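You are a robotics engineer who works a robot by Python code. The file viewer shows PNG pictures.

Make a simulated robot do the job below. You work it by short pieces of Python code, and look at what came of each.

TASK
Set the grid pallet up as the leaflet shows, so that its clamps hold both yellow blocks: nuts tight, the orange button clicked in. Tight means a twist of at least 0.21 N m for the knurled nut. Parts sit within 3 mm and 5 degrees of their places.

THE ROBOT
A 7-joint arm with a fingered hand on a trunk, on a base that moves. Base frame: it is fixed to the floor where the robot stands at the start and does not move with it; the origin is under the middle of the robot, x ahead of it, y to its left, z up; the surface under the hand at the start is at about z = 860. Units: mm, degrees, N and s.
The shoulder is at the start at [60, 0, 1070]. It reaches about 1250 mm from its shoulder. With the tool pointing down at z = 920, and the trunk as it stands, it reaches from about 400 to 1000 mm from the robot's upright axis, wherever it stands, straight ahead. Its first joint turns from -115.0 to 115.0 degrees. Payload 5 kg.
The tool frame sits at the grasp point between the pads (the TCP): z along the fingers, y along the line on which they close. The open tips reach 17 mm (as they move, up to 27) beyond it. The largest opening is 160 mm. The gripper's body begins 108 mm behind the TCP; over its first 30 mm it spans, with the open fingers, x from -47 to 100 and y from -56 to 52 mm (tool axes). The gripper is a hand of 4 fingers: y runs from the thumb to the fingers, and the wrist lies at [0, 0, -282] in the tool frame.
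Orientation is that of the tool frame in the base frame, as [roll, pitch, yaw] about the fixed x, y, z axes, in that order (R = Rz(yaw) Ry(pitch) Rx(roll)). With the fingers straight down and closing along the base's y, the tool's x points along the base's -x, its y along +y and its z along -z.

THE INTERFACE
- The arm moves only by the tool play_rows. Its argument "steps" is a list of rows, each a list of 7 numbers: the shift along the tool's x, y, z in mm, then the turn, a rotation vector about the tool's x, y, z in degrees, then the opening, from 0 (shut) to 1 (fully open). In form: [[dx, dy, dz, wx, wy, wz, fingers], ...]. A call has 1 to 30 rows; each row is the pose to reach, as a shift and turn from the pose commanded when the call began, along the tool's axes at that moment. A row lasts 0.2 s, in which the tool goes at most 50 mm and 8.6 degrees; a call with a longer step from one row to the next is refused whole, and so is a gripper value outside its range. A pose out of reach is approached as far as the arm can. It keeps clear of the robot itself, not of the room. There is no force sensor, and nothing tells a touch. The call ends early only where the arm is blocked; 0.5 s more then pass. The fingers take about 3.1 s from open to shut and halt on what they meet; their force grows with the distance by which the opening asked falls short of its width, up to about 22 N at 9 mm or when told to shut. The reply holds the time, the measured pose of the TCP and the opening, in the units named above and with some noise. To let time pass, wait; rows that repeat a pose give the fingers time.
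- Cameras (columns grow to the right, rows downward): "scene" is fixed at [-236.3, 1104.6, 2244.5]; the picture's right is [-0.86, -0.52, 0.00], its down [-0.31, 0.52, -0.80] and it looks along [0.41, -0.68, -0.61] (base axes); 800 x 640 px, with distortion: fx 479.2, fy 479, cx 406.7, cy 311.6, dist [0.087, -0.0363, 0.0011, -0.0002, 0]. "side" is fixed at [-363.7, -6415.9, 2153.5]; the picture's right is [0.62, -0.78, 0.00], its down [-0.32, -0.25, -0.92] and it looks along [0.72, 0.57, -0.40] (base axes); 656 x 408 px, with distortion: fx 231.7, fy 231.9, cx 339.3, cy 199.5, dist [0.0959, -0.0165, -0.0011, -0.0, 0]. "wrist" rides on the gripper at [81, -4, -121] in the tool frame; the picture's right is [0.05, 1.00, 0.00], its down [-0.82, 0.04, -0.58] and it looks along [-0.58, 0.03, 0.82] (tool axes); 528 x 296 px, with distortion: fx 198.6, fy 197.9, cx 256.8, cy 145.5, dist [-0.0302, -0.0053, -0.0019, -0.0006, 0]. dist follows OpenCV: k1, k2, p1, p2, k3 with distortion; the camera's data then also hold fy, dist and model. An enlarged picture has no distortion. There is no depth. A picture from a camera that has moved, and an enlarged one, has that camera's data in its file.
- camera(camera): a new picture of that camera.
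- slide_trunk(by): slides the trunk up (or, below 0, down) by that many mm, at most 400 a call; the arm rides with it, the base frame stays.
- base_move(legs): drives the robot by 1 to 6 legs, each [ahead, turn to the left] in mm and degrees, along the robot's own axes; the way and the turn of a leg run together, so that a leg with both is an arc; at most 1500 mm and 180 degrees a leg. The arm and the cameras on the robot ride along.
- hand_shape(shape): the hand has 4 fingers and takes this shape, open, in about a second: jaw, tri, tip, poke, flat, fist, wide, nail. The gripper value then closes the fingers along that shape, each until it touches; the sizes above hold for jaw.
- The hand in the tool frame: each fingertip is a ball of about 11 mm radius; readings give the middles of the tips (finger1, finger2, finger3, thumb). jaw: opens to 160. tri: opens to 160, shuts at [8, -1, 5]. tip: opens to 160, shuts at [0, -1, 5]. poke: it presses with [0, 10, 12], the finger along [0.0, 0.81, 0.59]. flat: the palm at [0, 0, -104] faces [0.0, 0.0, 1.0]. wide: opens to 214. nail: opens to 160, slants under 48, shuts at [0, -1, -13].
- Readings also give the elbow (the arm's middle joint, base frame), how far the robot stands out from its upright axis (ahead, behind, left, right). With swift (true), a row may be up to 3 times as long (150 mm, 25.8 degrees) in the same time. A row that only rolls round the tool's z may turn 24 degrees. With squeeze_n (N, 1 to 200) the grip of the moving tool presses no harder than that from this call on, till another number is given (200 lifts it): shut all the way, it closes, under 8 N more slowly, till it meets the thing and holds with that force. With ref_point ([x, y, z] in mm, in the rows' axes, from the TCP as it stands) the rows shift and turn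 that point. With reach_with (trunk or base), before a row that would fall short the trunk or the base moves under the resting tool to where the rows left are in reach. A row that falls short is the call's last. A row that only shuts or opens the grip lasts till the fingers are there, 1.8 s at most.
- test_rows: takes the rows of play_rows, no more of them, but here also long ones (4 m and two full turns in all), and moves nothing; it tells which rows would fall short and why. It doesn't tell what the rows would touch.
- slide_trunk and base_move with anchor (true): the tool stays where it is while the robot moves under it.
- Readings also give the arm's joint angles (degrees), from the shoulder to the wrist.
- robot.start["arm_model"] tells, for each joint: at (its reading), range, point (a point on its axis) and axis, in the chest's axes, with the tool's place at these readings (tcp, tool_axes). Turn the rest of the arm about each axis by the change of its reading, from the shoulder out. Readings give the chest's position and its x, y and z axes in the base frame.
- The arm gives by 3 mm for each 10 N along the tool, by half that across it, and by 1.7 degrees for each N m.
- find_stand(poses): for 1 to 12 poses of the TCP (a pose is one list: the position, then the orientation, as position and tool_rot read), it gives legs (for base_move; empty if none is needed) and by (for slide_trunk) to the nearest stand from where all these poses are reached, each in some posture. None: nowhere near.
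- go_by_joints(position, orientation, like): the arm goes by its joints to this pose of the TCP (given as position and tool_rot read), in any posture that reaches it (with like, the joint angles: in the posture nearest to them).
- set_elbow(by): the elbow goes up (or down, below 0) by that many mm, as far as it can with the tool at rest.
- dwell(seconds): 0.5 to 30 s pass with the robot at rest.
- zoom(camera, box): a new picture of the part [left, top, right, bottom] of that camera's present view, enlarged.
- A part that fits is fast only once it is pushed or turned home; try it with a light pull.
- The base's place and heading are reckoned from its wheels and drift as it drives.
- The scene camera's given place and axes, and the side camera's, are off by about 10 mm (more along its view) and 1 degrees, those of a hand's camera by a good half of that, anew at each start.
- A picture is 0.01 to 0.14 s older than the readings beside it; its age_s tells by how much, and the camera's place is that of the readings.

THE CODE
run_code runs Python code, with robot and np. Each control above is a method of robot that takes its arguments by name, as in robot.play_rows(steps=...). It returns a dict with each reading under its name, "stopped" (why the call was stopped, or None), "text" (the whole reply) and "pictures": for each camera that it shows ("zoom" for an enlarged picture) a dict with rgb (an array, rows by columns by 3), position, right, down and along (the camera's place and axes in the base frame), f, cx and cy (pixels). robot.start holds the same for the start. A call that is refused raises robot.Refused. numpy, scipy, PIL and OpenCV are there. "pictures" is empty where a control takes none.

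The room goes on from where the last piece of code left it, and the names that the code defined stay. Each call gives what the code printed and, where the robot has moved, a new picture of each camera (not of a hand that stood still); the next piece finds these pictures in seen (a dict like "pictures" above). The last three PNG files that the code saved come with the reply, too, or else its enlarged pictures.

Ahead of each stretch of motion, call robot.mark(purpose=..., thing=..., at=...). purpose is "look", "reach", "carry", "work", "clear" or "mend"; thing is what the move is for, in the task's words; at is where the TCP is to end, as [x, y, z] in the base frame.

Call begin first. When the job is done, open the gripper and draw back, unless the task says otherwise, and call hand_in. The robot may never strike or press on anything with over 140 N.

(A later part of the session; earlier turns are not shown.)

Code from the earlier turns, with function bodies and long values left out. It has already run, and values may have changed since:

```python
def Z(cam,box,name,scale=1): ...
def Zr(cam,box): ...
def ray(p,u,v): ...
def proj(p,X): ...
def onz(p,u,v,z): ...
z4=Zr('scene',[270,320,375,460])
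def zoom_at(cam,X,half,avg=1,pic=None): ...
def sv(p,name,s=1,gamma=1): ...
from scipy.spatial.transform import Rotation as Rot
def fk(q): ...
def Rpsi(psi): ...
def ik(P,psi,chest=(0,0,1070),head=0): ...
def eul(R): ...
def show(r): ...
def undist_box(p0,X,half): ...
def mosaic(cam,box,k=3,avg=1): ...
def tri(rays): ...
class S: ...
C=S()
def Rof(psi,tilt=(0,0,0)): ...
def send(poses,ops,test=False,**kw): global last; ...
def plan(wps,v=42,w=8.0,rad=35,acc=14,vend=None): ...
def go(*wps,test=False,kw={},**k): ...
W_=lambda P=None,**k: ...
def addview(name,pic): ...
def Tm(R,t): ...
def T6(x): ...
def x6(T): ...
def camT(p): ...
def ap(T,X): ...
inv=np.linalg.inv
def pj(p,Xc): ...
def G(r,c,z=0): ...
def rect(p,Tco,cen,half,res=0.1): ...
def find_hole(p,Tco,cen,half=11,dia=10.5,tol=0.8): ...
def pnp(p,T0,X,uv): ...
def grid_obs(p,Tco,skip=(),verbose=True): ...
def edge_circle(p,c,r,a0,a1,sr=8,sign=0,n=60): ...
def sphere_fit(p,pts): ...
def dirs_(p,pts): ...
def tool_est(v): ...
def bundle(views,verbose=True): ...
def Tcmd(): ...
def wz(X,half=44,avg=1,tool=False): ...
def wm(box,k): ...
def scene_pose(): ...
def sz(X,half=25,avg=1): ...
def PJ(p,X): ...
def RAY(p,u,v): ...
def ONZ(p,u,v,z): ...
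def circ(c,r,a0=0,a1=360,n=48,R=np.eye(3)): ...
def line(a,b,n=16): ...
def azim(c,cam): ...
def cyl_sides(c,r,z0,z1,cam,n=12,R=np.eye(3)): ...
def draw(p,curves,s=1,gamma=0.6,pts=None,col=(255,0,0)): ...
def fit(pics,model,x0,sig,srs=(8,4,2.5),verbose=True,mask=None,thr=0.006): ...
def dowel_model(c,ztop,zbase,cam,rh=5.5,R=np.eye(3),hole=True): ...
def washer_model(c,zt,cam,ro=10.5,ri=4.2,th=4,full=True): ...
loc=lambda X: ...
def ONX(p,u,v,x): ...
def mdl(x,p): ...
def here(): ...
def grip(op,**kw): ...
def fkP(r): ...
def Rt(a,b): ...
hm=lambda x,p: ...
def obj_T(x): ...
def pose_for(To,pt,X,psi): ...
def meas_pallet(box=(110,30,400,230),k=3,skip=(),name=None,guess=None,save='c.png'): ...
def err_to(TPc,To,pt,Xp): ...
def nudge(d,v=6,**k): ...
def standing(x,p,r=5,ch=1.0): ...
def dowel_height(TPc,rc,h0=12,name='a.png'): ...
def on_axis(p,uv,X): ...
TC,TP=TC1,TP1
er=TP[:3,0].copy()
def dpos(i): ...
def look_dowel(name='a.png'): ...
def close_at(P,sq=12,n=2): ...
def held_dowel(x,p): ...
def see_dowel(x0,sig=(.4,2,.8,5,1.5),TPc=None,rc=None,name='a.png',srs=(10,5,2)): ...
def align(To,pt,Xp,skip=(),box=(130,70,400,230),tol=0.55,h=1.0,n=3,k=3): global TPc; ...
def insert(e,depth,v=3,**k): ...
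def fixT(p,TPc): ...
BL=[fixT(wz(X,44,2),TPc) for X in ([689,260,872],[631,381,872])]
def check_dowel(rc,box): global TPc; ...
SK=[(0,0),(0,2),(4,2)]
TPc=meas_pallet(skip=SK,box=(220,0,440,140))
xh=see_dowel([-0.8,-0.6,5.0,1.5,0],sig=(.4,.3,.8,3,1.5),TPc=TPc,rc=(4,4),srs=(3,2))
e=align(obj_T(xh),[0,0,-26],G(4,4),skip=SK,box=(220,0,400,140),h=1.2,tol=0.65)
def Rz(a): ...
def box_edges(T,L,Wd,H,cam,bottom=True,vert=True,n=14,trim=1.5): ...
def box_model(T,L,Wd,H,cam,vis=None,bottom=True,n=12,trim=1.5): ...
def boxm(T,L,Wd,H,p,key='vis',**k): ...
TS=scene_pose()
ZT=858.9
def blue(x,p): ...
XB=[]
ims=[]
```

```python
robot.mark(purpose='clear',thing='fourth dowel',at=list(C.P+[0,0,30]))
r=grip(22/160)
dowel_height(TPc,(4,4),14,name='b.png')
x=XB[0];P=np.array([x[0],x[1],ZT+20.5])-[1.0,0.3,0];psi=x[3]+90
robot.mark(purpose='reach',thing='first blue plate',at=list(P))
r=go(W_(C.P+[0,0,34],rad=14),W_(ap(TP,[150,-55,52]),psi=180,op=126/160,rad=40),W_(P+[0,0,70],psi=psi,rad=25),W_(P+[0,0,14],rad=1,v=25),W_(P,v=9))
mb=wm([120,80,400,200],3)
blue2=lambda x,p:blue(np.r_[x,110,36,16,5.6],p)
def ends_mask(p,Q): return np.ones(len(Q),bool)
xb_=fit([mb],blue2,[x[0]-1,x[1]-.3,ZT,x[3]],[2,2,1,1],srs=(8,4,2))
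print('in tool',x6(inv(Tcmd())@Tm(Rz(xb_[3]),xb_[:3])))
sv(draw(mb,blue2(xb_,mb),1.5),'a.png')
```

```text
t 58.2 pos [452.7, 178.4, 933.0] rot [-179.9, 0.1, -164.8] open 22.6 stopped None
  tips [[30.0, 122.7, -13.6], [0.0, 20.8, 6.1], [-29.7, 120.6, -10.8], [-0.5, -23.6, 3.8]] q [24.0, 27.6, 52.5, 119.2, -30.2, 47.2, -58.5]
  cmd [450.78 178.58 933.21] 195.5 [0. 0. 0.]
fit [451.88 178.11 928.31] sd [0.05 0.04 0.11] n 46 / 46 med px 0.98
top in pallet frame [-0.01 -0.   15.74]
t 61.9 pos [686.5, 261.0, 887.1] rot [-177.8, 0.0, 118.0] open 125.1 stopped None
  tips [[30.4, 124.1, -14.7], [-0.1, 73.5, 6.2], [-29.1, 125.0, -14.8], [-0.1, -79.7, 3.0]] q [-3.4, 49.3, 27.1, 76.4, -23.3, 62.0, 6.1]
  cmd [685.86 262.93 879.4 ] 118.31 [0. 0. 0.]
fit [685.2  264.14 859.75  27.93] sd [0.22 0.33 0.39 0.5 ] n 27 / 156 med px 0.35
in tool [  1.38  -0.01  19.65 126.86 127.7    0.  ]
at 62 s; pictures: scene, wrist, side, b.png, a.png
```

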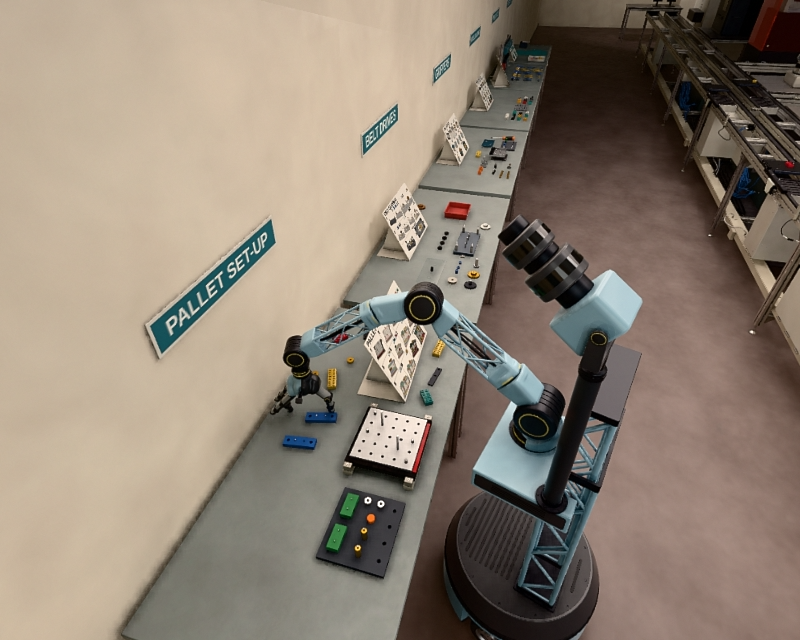

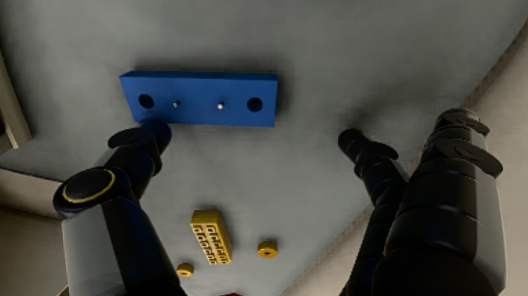

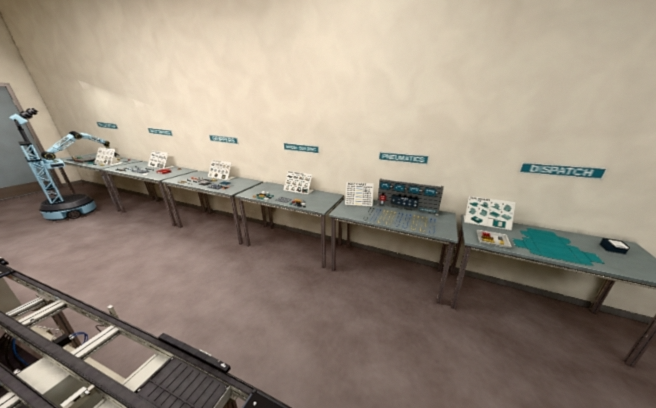

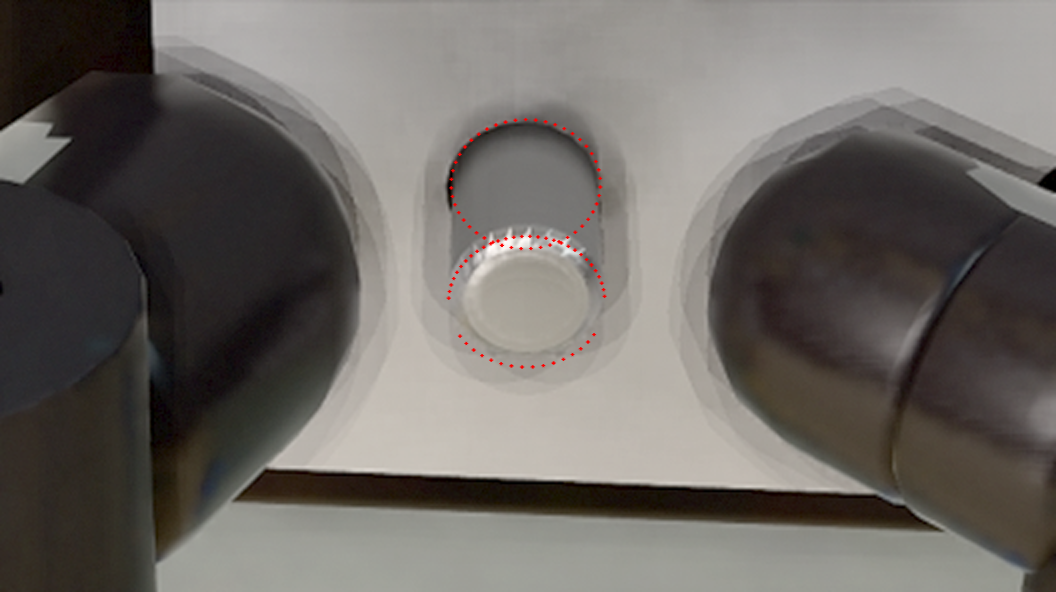

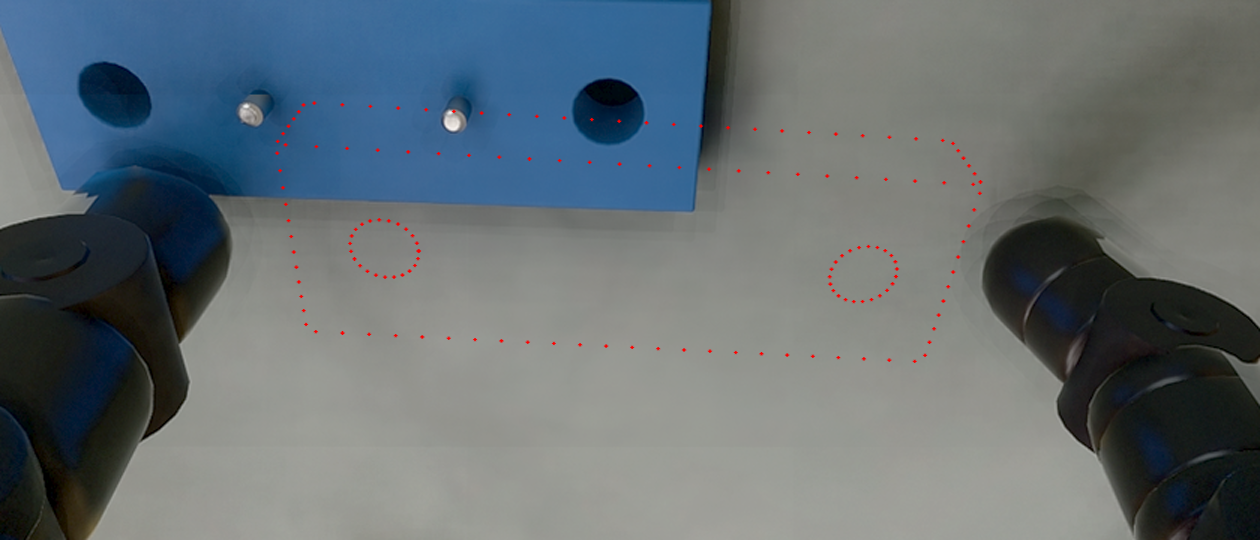

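```python
robot.mark(purpose='mend',thing='first blue plate',at=list(C.P+[0,0,32]))
r=go(W_(C.P+[0,0,32],v=12))
mb=wm([90,20,380,150],3)
s=sz([645,262,868],30,2)
sv(mb,'a.png',1.3,0.7);sv(s,'b.png',1,0.7)
```

```text
t 63.2 pos [688.9, 264.3, 911.6] rot [180.0, 0.0, 118.2] open 123.7 stopped None
  tips [[30.4, 124.1, -14.7], [-0.1, 73.5, 6.2], [-29.1, 125.0, -14.8], [0.0, -74.7, 4.3]] q [-3.0, 46.8, 27.5, 77.6, -22.8, 61.0, 6.0]
  cmd [685.86 262.93 911.4 ] 118.31 [0. 0. 0.]
at 63 s; pictures: scene, wrist, side, a.png, b.png
```

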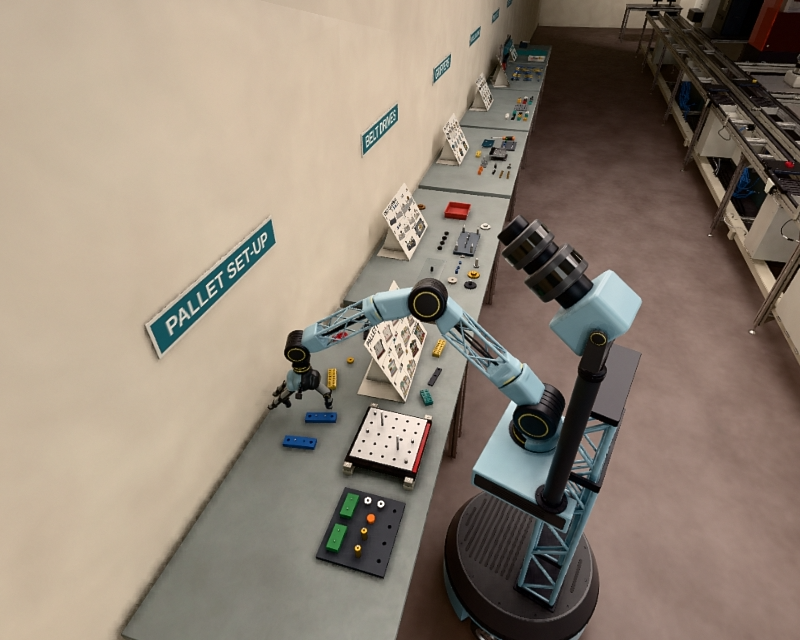

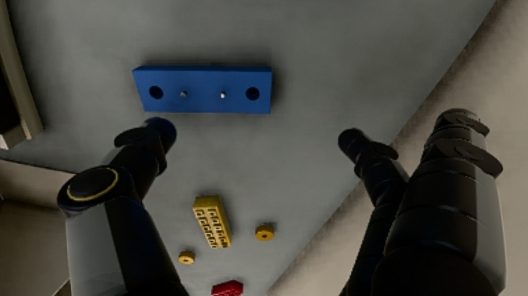

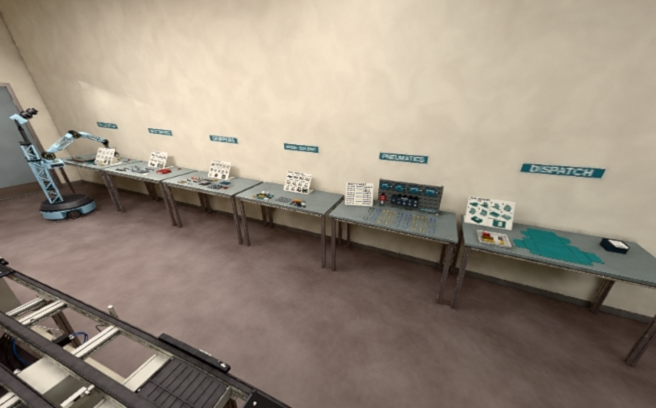

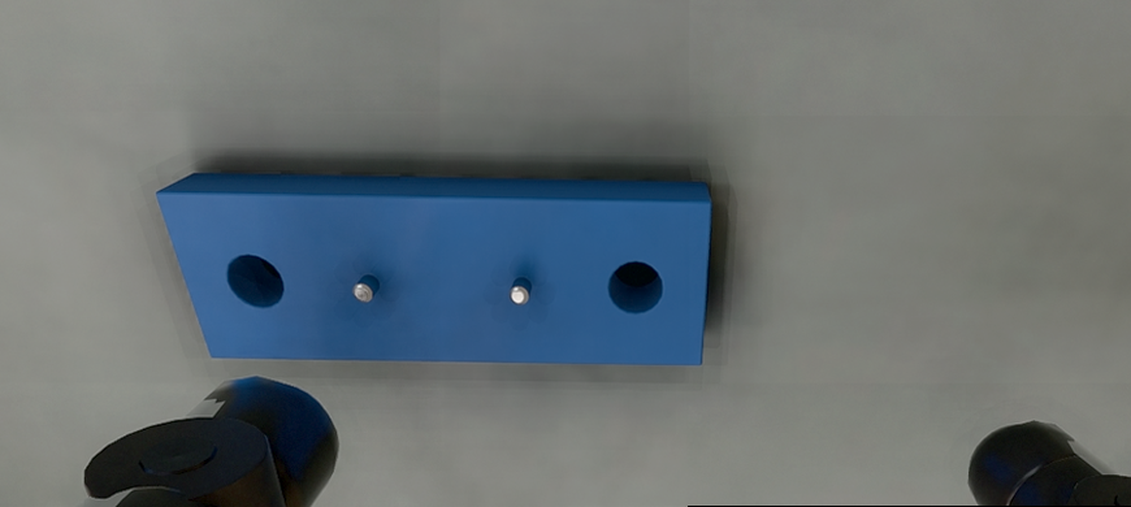

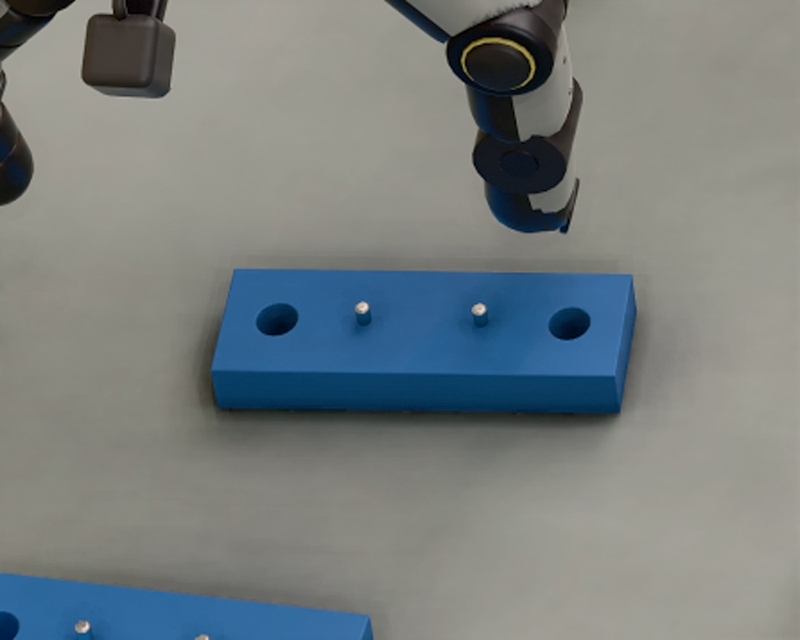

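```python
import copy
Cs=copy.deepcopy(C.__dict__)
C.P=np.array([450.78,178.58,933.21]);C.psi=195.5;C.tilt=np.zeros(3);C.R=Rof(195.5);C.op=22/160
ps,ops=plan([W_(C.P+[0,0,34],rad=14),W_(ap(TP,[150,-55,52]),psi=180,op=126/160,rad=40),W_(P+[0,0,70],psi=psi,rad=25),W_(P+[0,0,14],rad=1,v=25),W_(P,v=9)])
for i,(a,o) in enumerate(zip(ps,ops)): print(round(0.2*(i+1),1),a[0],round(a[1],1),round(o*160))
C.__dict__.update(Cs)
h=[ONZ(mb,u/1.3,v/1.3,ZT+16) for u,v in ((255,281),(636,287))];c=(h[0]+h[1])/2;a=np.degrees(np.arctan2(*(h[1]-h[0])[[1,0]]))
mb.pop('vis',None)
xw=fit([mb],blue2,[c[0],c[1],ZT,a],[2,2,2,1],srs=(6,3,2))
h=[ONZ(s,u,v,ZT+16) for u,v in ((569,324),(277,320))];c=(h[0]+h[1])/2
xs=fit([s],blue2,[c[0],c[1],ZT,a],[2,2,.01,1],srs=(6,3,2))
sv(draw(mb,blue2(xw,mb),1.3),'a.png')
```

```text
0.2 [450.78 178.58 943.05] 195.5 22
0.4 [454.95 181.33 965.04] 194.5 126
0.6 [483.81 200.39 966.17] 187.4 126
0.8 [513.44 217.47 964.88] 179.5 126
1.0 [537.67 226.29 963.06] 171.6 126
1.2 [559.72 231.74 961.03] 163.7 126
1.4 [581.76 237.19 958.99] 155.7 126
1.6 [603.8  242.64 956.96] 147.8 126
1.8 [625.84 248.09 954.93] 139.9 126
2.0 [647.88 253.54 952.9 ] 132.0 126
2.2 [669.34 258.85 950.92] 124.2 126
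2.4 [684.11 262.5  939.41] 118.9 126
2.6 [685.86 262.93 914.81] 118.3 126
2.8 [685.86 262.93 895.86] 118.3 126
3.0 [685.86 262.93 886.57] 118.3 126
3.2 [685.86 262.93 879.4 ] 118.3 126
fit [635.24 259.58 857.63  30.62] sd [0.04 0.06 0.13 0.05] n 156 / 156 med px 0.23
fit [636.73 261.37 858.9   30.33] sd [0.05 0.05 0.01 0.07] n 174 / 174 med px 0.27
at 63 s; pictures: a.png
```

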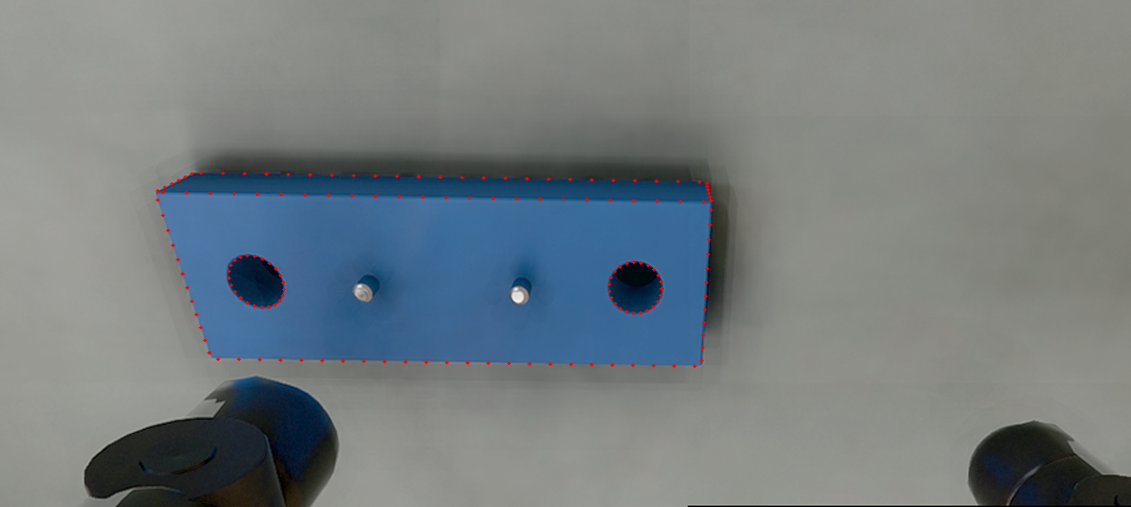

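```python
robot.mark(purpose='mend',thing='first blue plate',at=[636,260,877])
P=np.array([635.3,259.7,858.2+19.5]);psi=120.5
r=go(W_(P+[0,0,26],psi=psi,v=25))
mb=wm([120,60,400,180],3)
xw=fit([mb],blue2,[635.3,259.7,858.2,30.5],[2,2,1,1],srs=(8,4,2))
def in_tool(T):
    A=inv(Tcmd())@T;print('in tool',A[:3,3],'long axis',A[:3,0]*57.3,'up',A[:3,2]*57.3);return A
in_tool(Tm(Rz(xw[3]),xw[:3]))
sv(draw(mb,blue2(xw,mb),1.3),'a.png')
```

```text
t 64.5 pos [637.2, 261.5, 904.1] rot [179.7, -0.1, 120.6] open 124.7 stopped None
  tips [[30.4, 124.1, -14.7], [-0.1, 73.5, 6.2], [-29.1, 125.0, -14.8], [0.0, -76.1, 4.5]] q [-0.9, 42.5, 29.5, 87.9, -23.6, 55.6, 6.8]
  cmd [635.3 259.7 903.7] 120.5 [0. 0. 0.]
fit [635.34 259.11 857.86  30.54] sd [0.06 0.07 0.14 0.07] n 156 / 156 med px 0.26
in tool [-0.53 -0.27 45.84] long axis [ 0.04 57.3   0.  ] up [  0.    0.  -57.3]
at 64 s; pictures: scene, wrist, side, a.png
```

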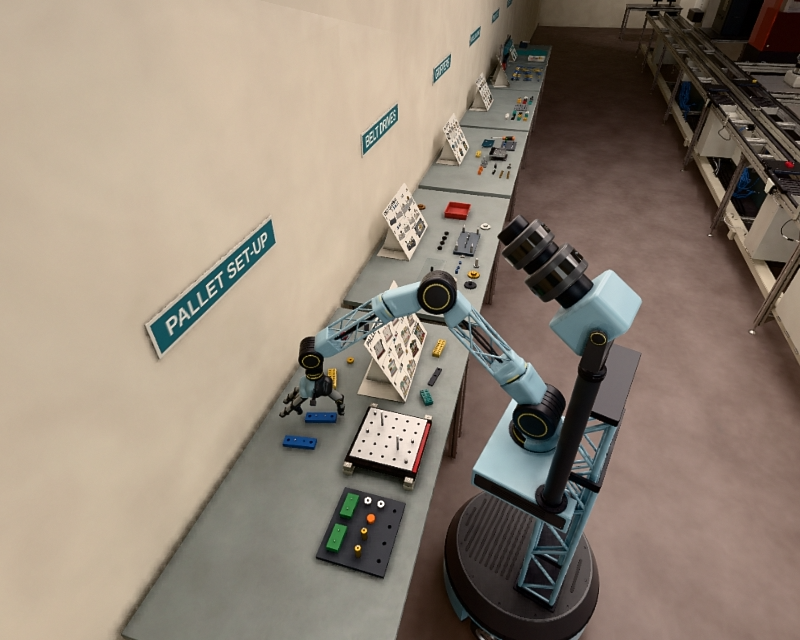

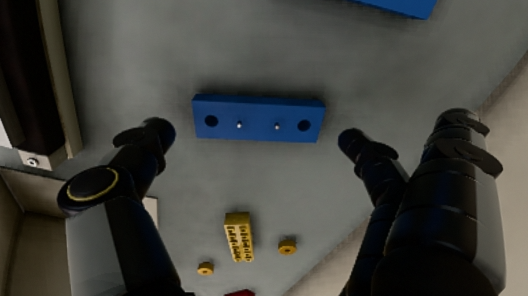

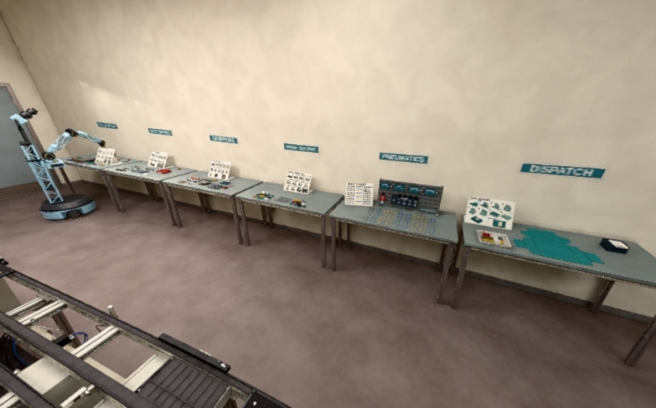

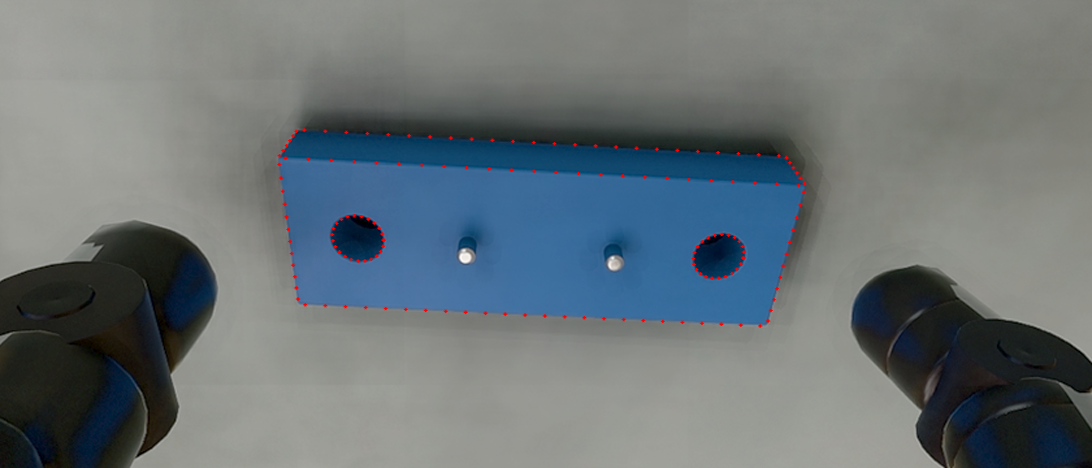

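```python
robot.mark(purpose='reach',thing='first blue plate',at=[636,260,877])
r=go(W_([635.35,259.2,876.6],v=14))
r=send([here()]*2,[0,0],squeeze_n=16)
def objT(x):
    """held box: x = middle of underside in tool, small turns about tool x,y,z; its length along tool y"""
    return Tm(Rot.from_rotvec(np.radians(x[3:6])).as_matrix()@np.array([[0,1,0],[1,0,0],[0,0,-1.]]),x[:3])
def held_blue(x,p):
    T=objT(x);cs=boxm(T,110,36,16,p,trim=3)
    return cs+[ap(T,circ([s*40,0,16],5.6,n=30)) for s in (1,-1)]
mb=wm([150,90,380,170],4);mt=dict(mb,T=TC)
xh=fit([mt],held_blue,[0,-0.5,18.7,0,0,0],[2,2,1.5,2,3,2],srs=(8,4,2))
sv(draw(mt,held_blue(xh,mt),1.3),'a.png')
```

```text
t 65.5 pos [638.0, 260.8, 878.0] rot [179.8, -0.2, 120.5] open 124.6 stopped None
  tips [[30.4, 124.1, -14.7], [-0.1, 73.5, 6.2], [-29.1, 125.0, -14.8], [0.0, -76.1, 4.5]] q [-1.4, 44.2, 28.6, 88.4, -24.2, 53.4, 7.2]
  cmd [635.35 259.2  876.6 ] 120.5 [0. 0. 0.]
t 67.4 pos [638.0, 260.7, 878.1] rot [179.8, -0.2, 120.5] open 100.2 stopped None
  tips [[30.3, 105.5, 0.0], [0.1, 59.8, 6.7], [-30.4, 109.1, -1.7], [0.6, -67.1, 4.0]] q [-1.3, 44.2, 28.6, 88.5, -24.2, 53.4, 7.2]
  cmd [635.35 259.2  876.6 ] 120.5 [0. 0. 0.]
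fit [-0.12 -2.83 18.71 -0.18 -0.52 -0.04] sd [0.08 0.04 0.09 0.22 0.22 0.13] n 168 / 168 med px 0.48
at 67 s; pictures: scene, wrist, side, a.png
```

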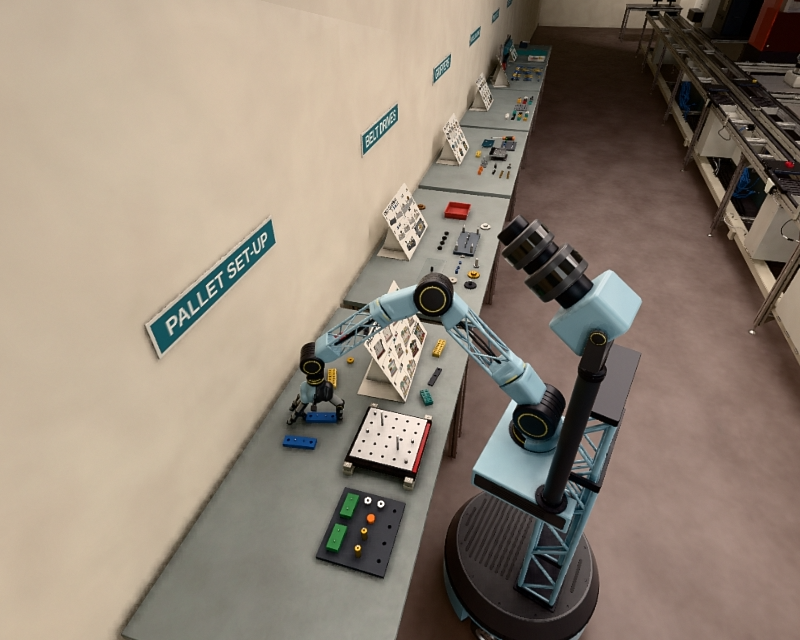

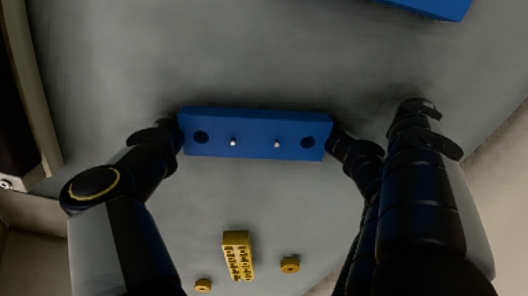

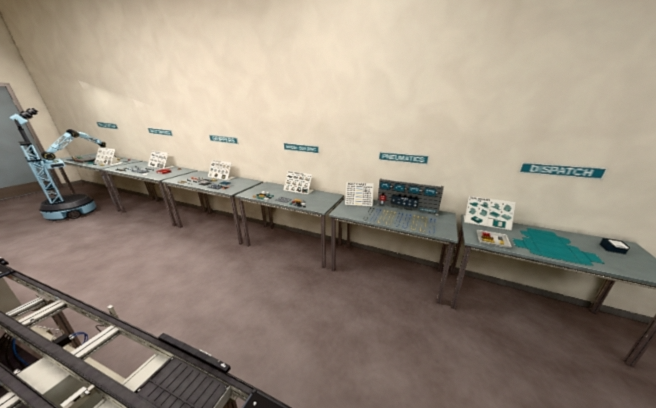

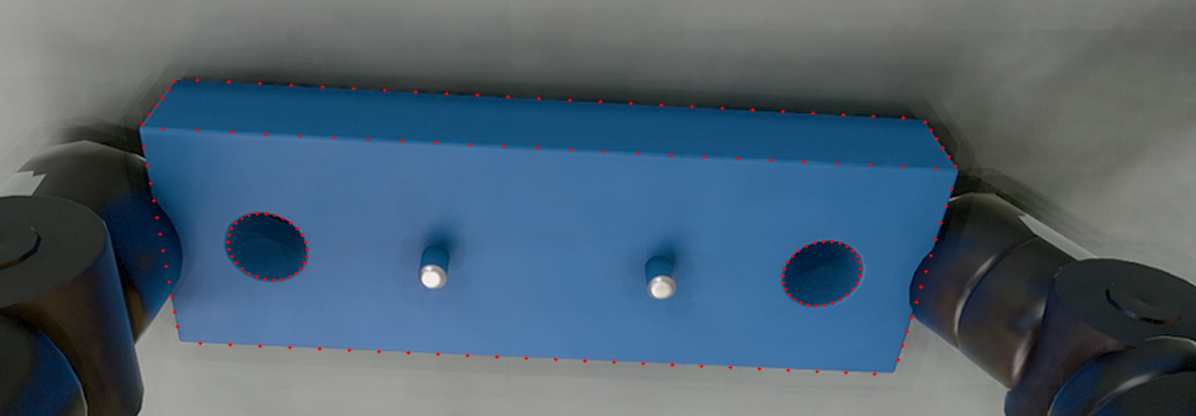

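```python
robot.mark(purpose='carry',thing='first blue plate',at=list(ap(TP,G(4,3,19))))
def pose_box(To,X,yaw,pt=(0,0,0)):
    """tool pose that holds the box level, its long axis at yaw, its point pt at X"""
    R=Rz(yaw)@To[:3,:3].T
    psi=np.degrees(np.arctan2(R[1,0],R[0,0]));psi=psi+360*round(((yaw+90)-psi)/360)
    tilt=Rot.from_matrix(Rpsi(psi).T@R).as_rotvec(degrees=True)
    return dict(P=np.array(X)-R@ap(To,pt),psi=psi,tilt=tilt)
YP=np.degrees(np.arctan2(TP[1,0],TP[0,0]))
To=objT(np.r_[xh[:3],0,0,0])
tg=pose_box(To,ap(TP,G(4,3,19))-[1.8,0.3,0],YP+90.2);print(tg)
r=go(W_(C.P+[0,0,14],v=9,rad=1),W_(C.P+[0,0,85],psi=135,rad=40),W_(tg['P']+er*70+[0,0,14],psi=tg['psi'],rad=40,v=36),W_(tg['P']+[0,0,10],rad=8,v=25),dict(tg,v=8),w=7.5)
SK=[(0,0),(0,2),(4,2),(4,4)]
TPc=meas_pallet(skip=SK,box=(150,0,440,110))
def see_blue(x0,sig=(2,2,1.5,2,3,2),srs=(8,4,2),extra=[]):
    mb=wm([150,90,380,170],4);mt=dict(mb,T=TC)
    x=fit([mt],held_blue,x0,sig,srs=srs)
    sv(draw(mb,[ap(Tcmd(),c) for c in held_blue(x,mt)]+extra,1.3),'a.png');return x
def box_err(TPc,To,Xp):
    A=inv(TPc)@Tcmd()@To;yaw=(np.degrees(np.arctan2(A[1,0],A[0,0]))+0)%180-90
    print('box err',A[:3,3]-Xp,'yaw',round(yaw,2),'up',A[:2,2]*57.3);return A[:3,3]-Xp,yaw,A[:2,2]*57.3
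xh=see_blue(xh);box_err(TPc,objT(xh),G(4,3))
```

```text
{'P': array([440.13, 218.62, 950.93]), 'psi': np.float64(195.7172181457481), 'tilt': array([ 0.,  0., -0.])}
t 71.7 pos [442.6, 219.7, 951.2] rot [179.9, -0.2, -164.1] open 100.3 stopped None
  tips [[30.3, 105.5, 0.0], [0.1, 59.8, 6.7], [-30.0, 101.3, 1.5], [0.6, -67.1, 4.0]] q [20.9, 26.9, 54.0, 117.6, -28.5, 49.5, -56.4]
  cmd [440.13 218.62 950.93] 195.72 [ 0.  0. -0.]
pallet: [(2, 1), (2, 2), (2, 3), (3, 2), (3, 4)] delta [-1.92  0.66 -0.22 -0.24  0.2  -0.11] rms 0.05 sd [0.01 0.02 0.05]
fit [ 0.08 -2.72 18.69 -0.06 -0.23 -0.04] sd [0.09 0.04 0.09 0.22 0.18 0.14] n 167 / 168 med px 0.33
box err [-0.09 -0.29 19.35] yaw 0.35 up [-0.43 -0.3 ]
at 72 s; pictures: scene, wrist, side, c.png, a.png
```

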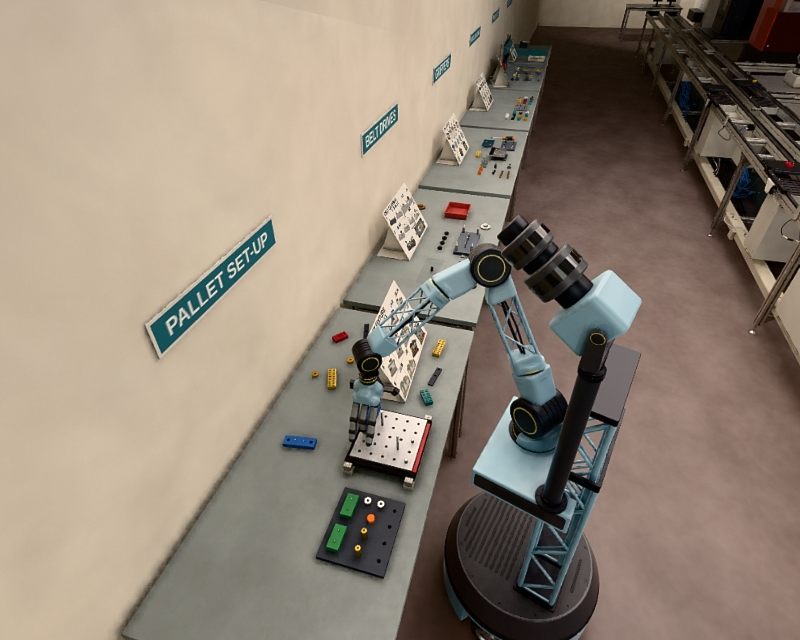

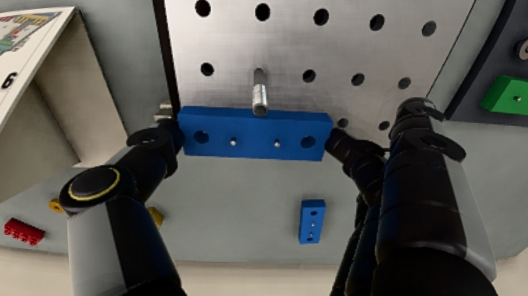

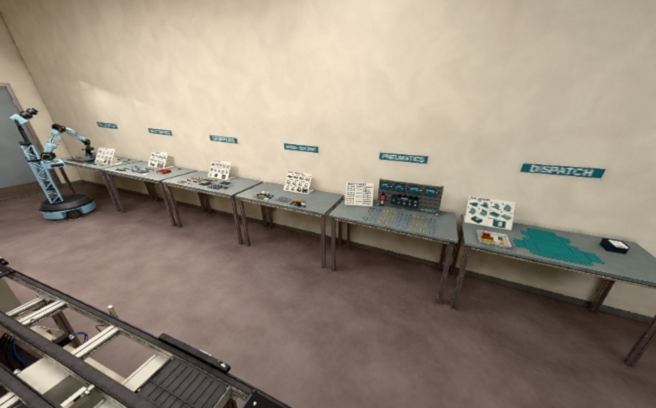

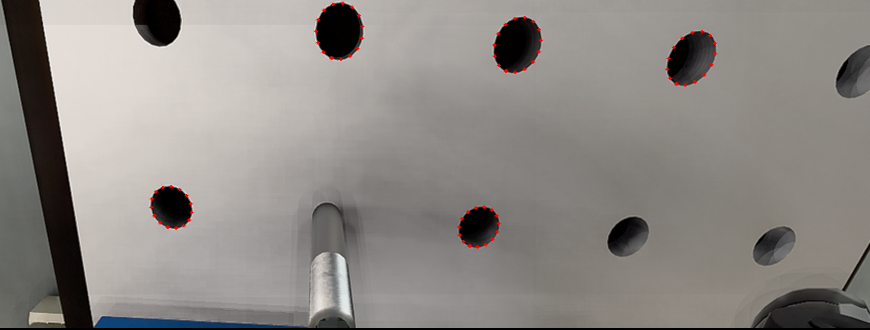

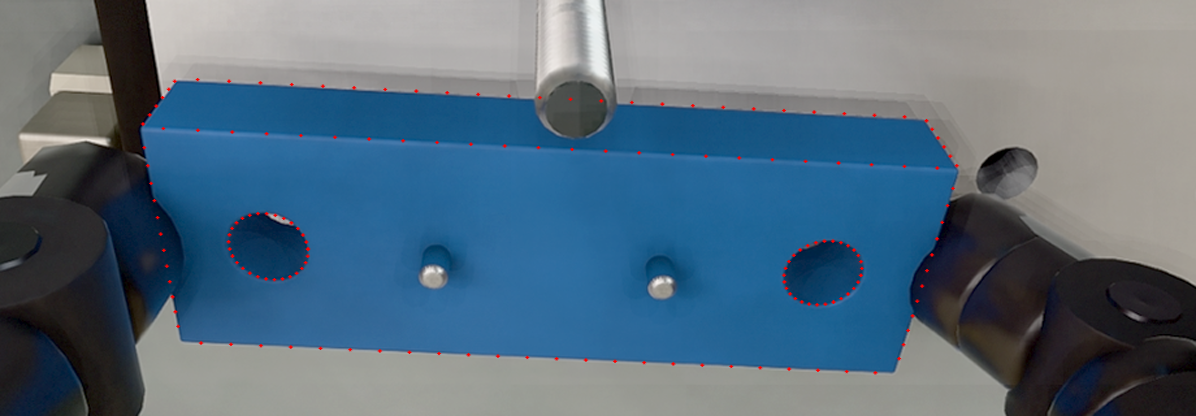

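```python
robot.mark(purpose='work',thing='first blue plate',at=list(C.P-[0,0,20]))
P0=C.P+TP[:3,:3]@[0.1,0.3,0]
r=go(W_(P0-[0,0,4],psi=C.psi-0.3,v=4,rad=1),W_(P0-[0,0,19.9],v=3.5))
TPc=meas_pallet(skip=SK,box=(150,0,440,110),save=None)
xh=see_blue(xh);box_err(TPc,objT(xh),G(4,3))
```

```text
t 73.1 pos [441.1, 220.0, 933.0] rot [179.8, -0.1, -164.6] open 100.3 stopped None
  tips [[30.3, 105.5, 0.0], [0.1, 59.8, 6.7], [-30.0, 101.3, 1.5], [0.6, -67.1, 4.0]] q [19.3, 28.3, 52.2, 118.4, -30.2, 47.6, -54.4]
  cmd [440.14 218.94 931.03] 195.42 [ 0.  0. -0.]
pallet: [(2, 2), (2, 3), (3, 2), (3, 4)] delta [-1.36 -0.16 -1.19 -0.48  0.59  0.08] rms 0.03 sd [0.01 0.02 0.07]
fit [-0.26 -2.71 18.73 -0.06 -1.06 -0.07] sd [0.08 0.04 0.09 0.22 0.21 0.12] n 166 / 168 med px 0.42
box err [-0.29  0.65  0.76] yaw -0.11 up [-1.65 -0.54]
at 73 s; pictures: scene, wrist, side, a.png
```

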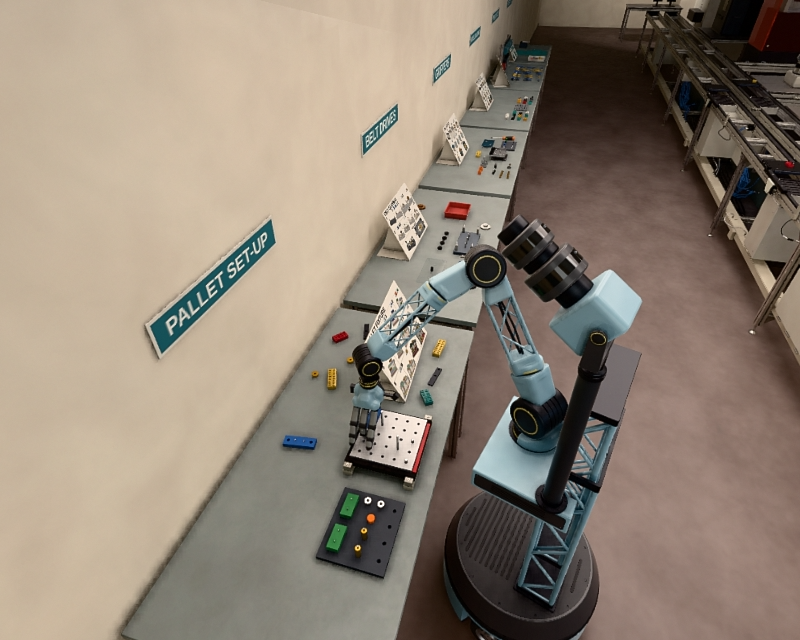

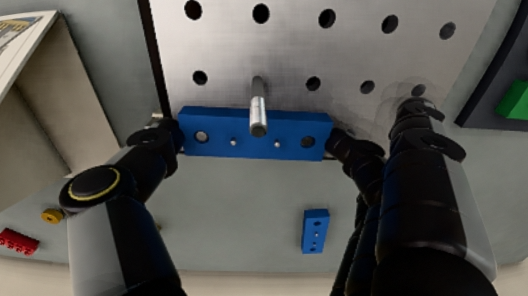

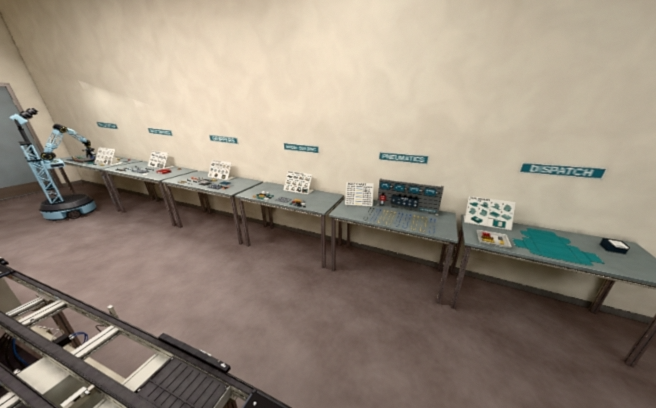

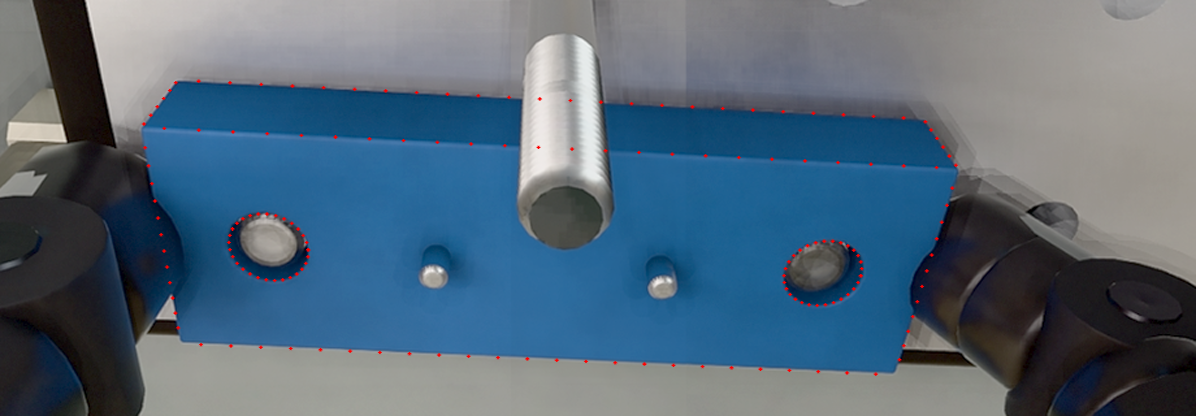

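```python
robot.mark(purpose='clear',thing='first blue plate',at=list(C.P+[0,0,35]))
r=grip(126/160)
xh=see_blue(xh);box_err(TPc,objT(xh),G(4,3))
import shutil;shutil.copy('a.png','b.png')
x=XB[1];P=np.array([x[0],x[1],ZT+45])-[1.4,1.5,0.5];psi=x[3]+90
robot.mark(purpose='reach',thing='second blue plate',at=[x[0],x[1],877])
r=go(W_(C.P+[0,0,34],rad=14),W_(ap(TP,[140,-15,52]),psi=185,rad=40),W_(P+[0,0,30],psi=psi,rad=22),W_(P,v=20))
mb=wm([120,60,400,180],3)
xw=fit([mb],blue2,[P[0],P[1],858.2,x[3]],[2,2,1,1],srs=(8,4,2))
in_tool(Tm(Rz(xw[3]),xw[:3]))
sv(draw(mb,blue2(xw,mb),1.3),'a.png')
```

```text
t 75.2 pos [441.0, 219.8, 932.9] rot [179.9, -0.1, -164.6] open 126.2 stopped None
  tips [[29.7, 123.1, -12.1], [0.2, 73.7, 5.6], [-30.1, 124.4, -14.5], [-0.2, -76.2, 3.8]] q [19.2, 28.3, 52.2, 118.5, -30.2, 47.6, -54.4]
  cmd [440.14 218.94 931.03] 195.42 [ 0.  0. -0.]
fit [-0.13 -2.67 19.06 -0.04 -0.65 -0.09] sd [0.08 0.03 0.08 0.21 0.21 0.12] n 167 / 168 med px 0.39
box err [-0.42  0.7   0.43] yaw -0.09 up [-1.24 -0.52]
t 78.7 pos [629.6, 383.5, 902.3] rot [179.8, 0.0, 113.4] open 126.2 stopped None
  tips [[30.2, 125.4, -15.4], [0.2, 73.7, 5.6], [-30.1, 126.0, -14.7], [-0.2, -76.2, 3.8]] q [-12.3, 46.7, 27.4, 79.1, -22.7, 59.4, 20.3]
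  cmd [627.68 382.02 903.4 ] 113.55 [ 0.  0. -0.]
fit [628.51 381.77 858.64  23.68] sd [0.05 0.06 0.13 0.06] n 156 / 156 med px 0.23
in tool [-0.57  0.66 44.76] long axis [ 0.13 57.3   0.  ] up [  0.    0.  -57.3]
at 79 s; pictures: scene, wrist, side, b.png, a.png
```

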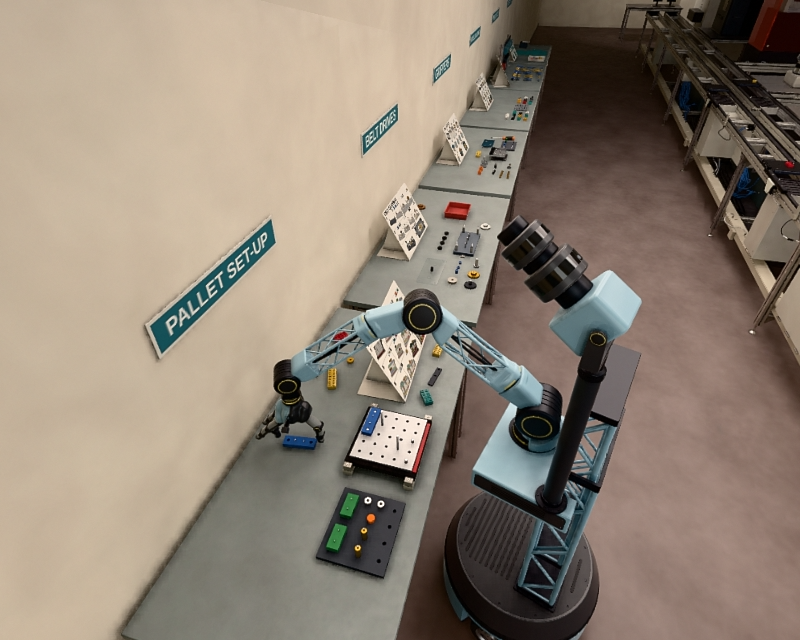

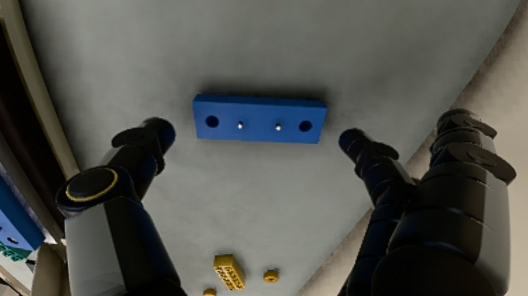

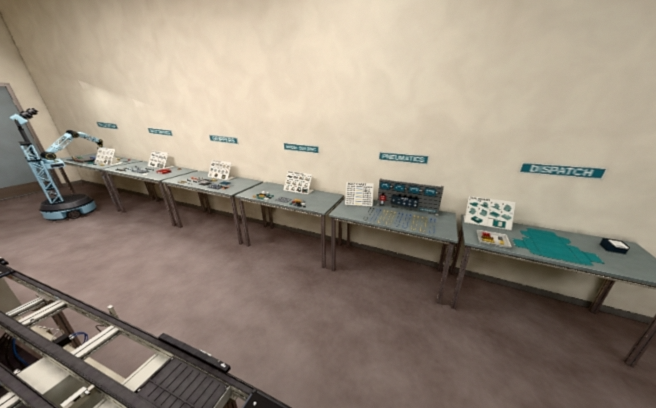

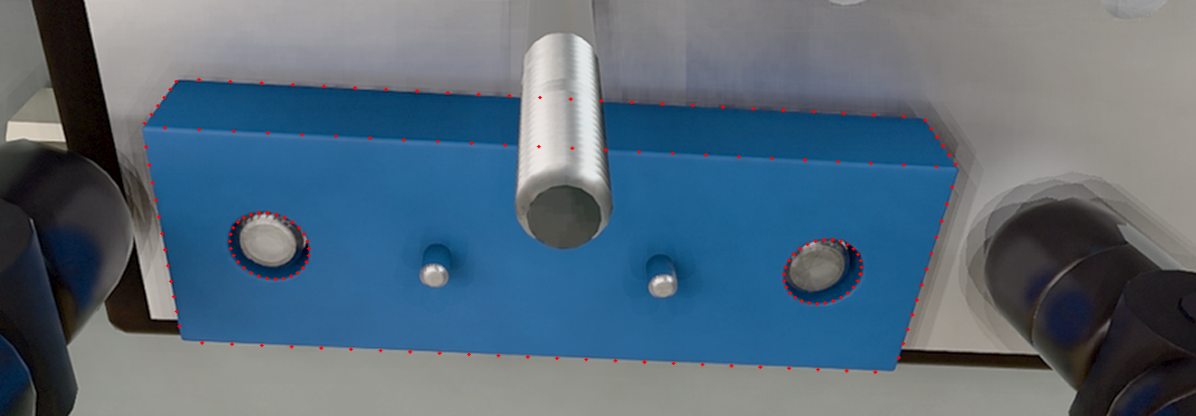

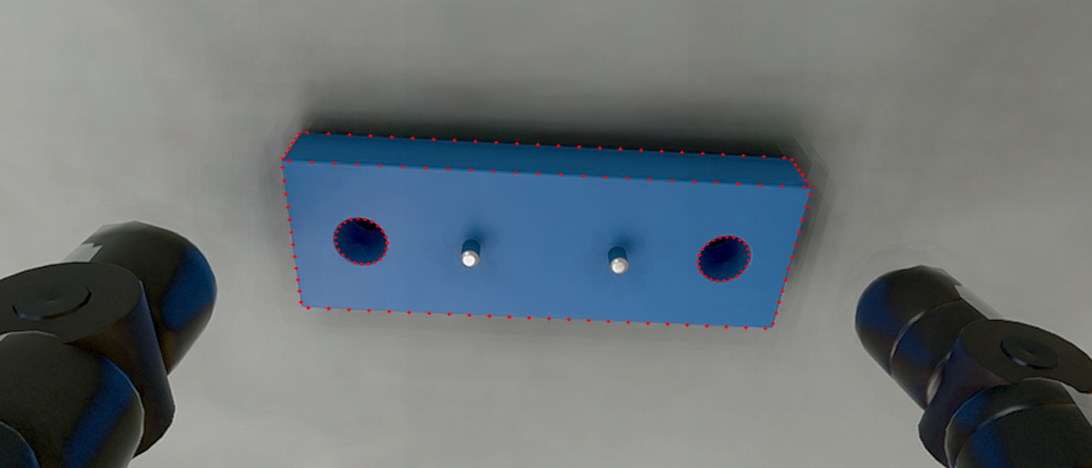

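```python
r=go(W_(np.array([xw[0],xw[1],858.6+18.6])+C.R@[0,1.5,0],psi=113.65,v=14))
r=send([here()]*2,[0,0],squeeze_n=16)
xh=see_blue([0,-2.5,18.7,0,0,0])
robot.mark(purpose='carry',thing='second blue plate',at=list(ap(TP,G(0,1,19))))
To=objT(np.r_[xh[:3],0,0,xh[5]])
tg=pose_box(To,ap(TP,G(0,1,19))-[1.0,0.3,0],YP+90);print(tg)
if abs(xh[2]-18.7)<2:
    r=go(W_(C.P+[0,0,14],v=9,rad=1),W_(ap(TP,[240,65,95]),psi=135,rad=50),W_(tg['P']-er*4+[0,0,68],psi=tg['psi'],tilt=tg['tilt'],rad=16),W_(tg['P']+[0,0,12],rad=4,v=22),dict(tg,v=8),w=7.5)
    TPc=meas_pallet(skip=SK,box=(100,60,350,240))
    xh=see_blue(xh);box_err(TPc,objT(xh),G(0,1))
```

```text
t 79.9 pos [632.9, 382.5, 877.0] rot [179.8, 0.0, 113.5] open 126.2 stopped None
  tips [[30.2, 125.4, -15.4], [0.2, 73.7, 5.6], [-30.1, 126.0, -14.7], [-0.2, -76.2, 3.8]] q [-12.7, 48.4, 26.6, 79.4, -23.2, 57.4, 20.5]
  cmd [629.89 382.37 877.2 ] 113.65 [ 0.  0. -0.]
t 81.2 pos [632.2, 382.2, 876.7] rot [179.7, 0.0, 113.5] open 104.4 stopped None
  tips [[30.0, 123.9, -15.4], [0.1, 61.3, 6.3], [-30.1, 126.0, -14.7], [-0.3, -69.4, 3.9]] q [-12.6, 48.3, 26.6, 79.5, -23.2, 57.3, 20.4]
  cmd [629.89 382.37 877.2 ] 113.65 [ 0.  0. -0.]
fit [ 2.32 -2.29 18.51  0.16  0.05 -0.09] sd [0.07 0.03 0.08 0.22 0.21 0.13] n 168 / 168 med px 0.5
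{'P': array([267.87, 253.04, 950.72]), 'psi': np.float64(195.42474129916073), 'tilt': array([ 0.,  0., -0.])}
t 85.5 pos [269.6, 253.5, 951.3] rot [180.0, -0.1, -164.5] open 111.4 stopped None
  tips [[29.9, 95.1, 5.4], [-0.3, 59.9, 6.1], [-30.0, 94.7, 4.9], [-0.3, -67.7, 4.4]] q [16.4, 9.6, 57.3, 135.4, -12.6, 40.1, -55.1]
  cmd [267.87 253.04 950.72] 195.42 [ 0.  0. -0.]
pallet: [(0, 3), (0, 4), (2, 0), (2, 2), (2, 3), (3, 0), (3, 2), (3, 4), (4, 0), (4, 1)] delta [-1.43  0.48 -0.07 -0.01 -0.02  0.09] rms 0.03 sd [0.02 0.02 0.03]
fit [ 2.28 -3.01 17.77  1.02 -0.48 -0.24] sd [0.09 0.04 0.09 0.22 0.18 0.13] n 168 / 168 med px 0.34
box err [ 0.5  -1.1  19.84] yaw 0.06 up [-0.46  1.01]
at 86 s; pictures: scene, wrist, side, c.png, a.png
```

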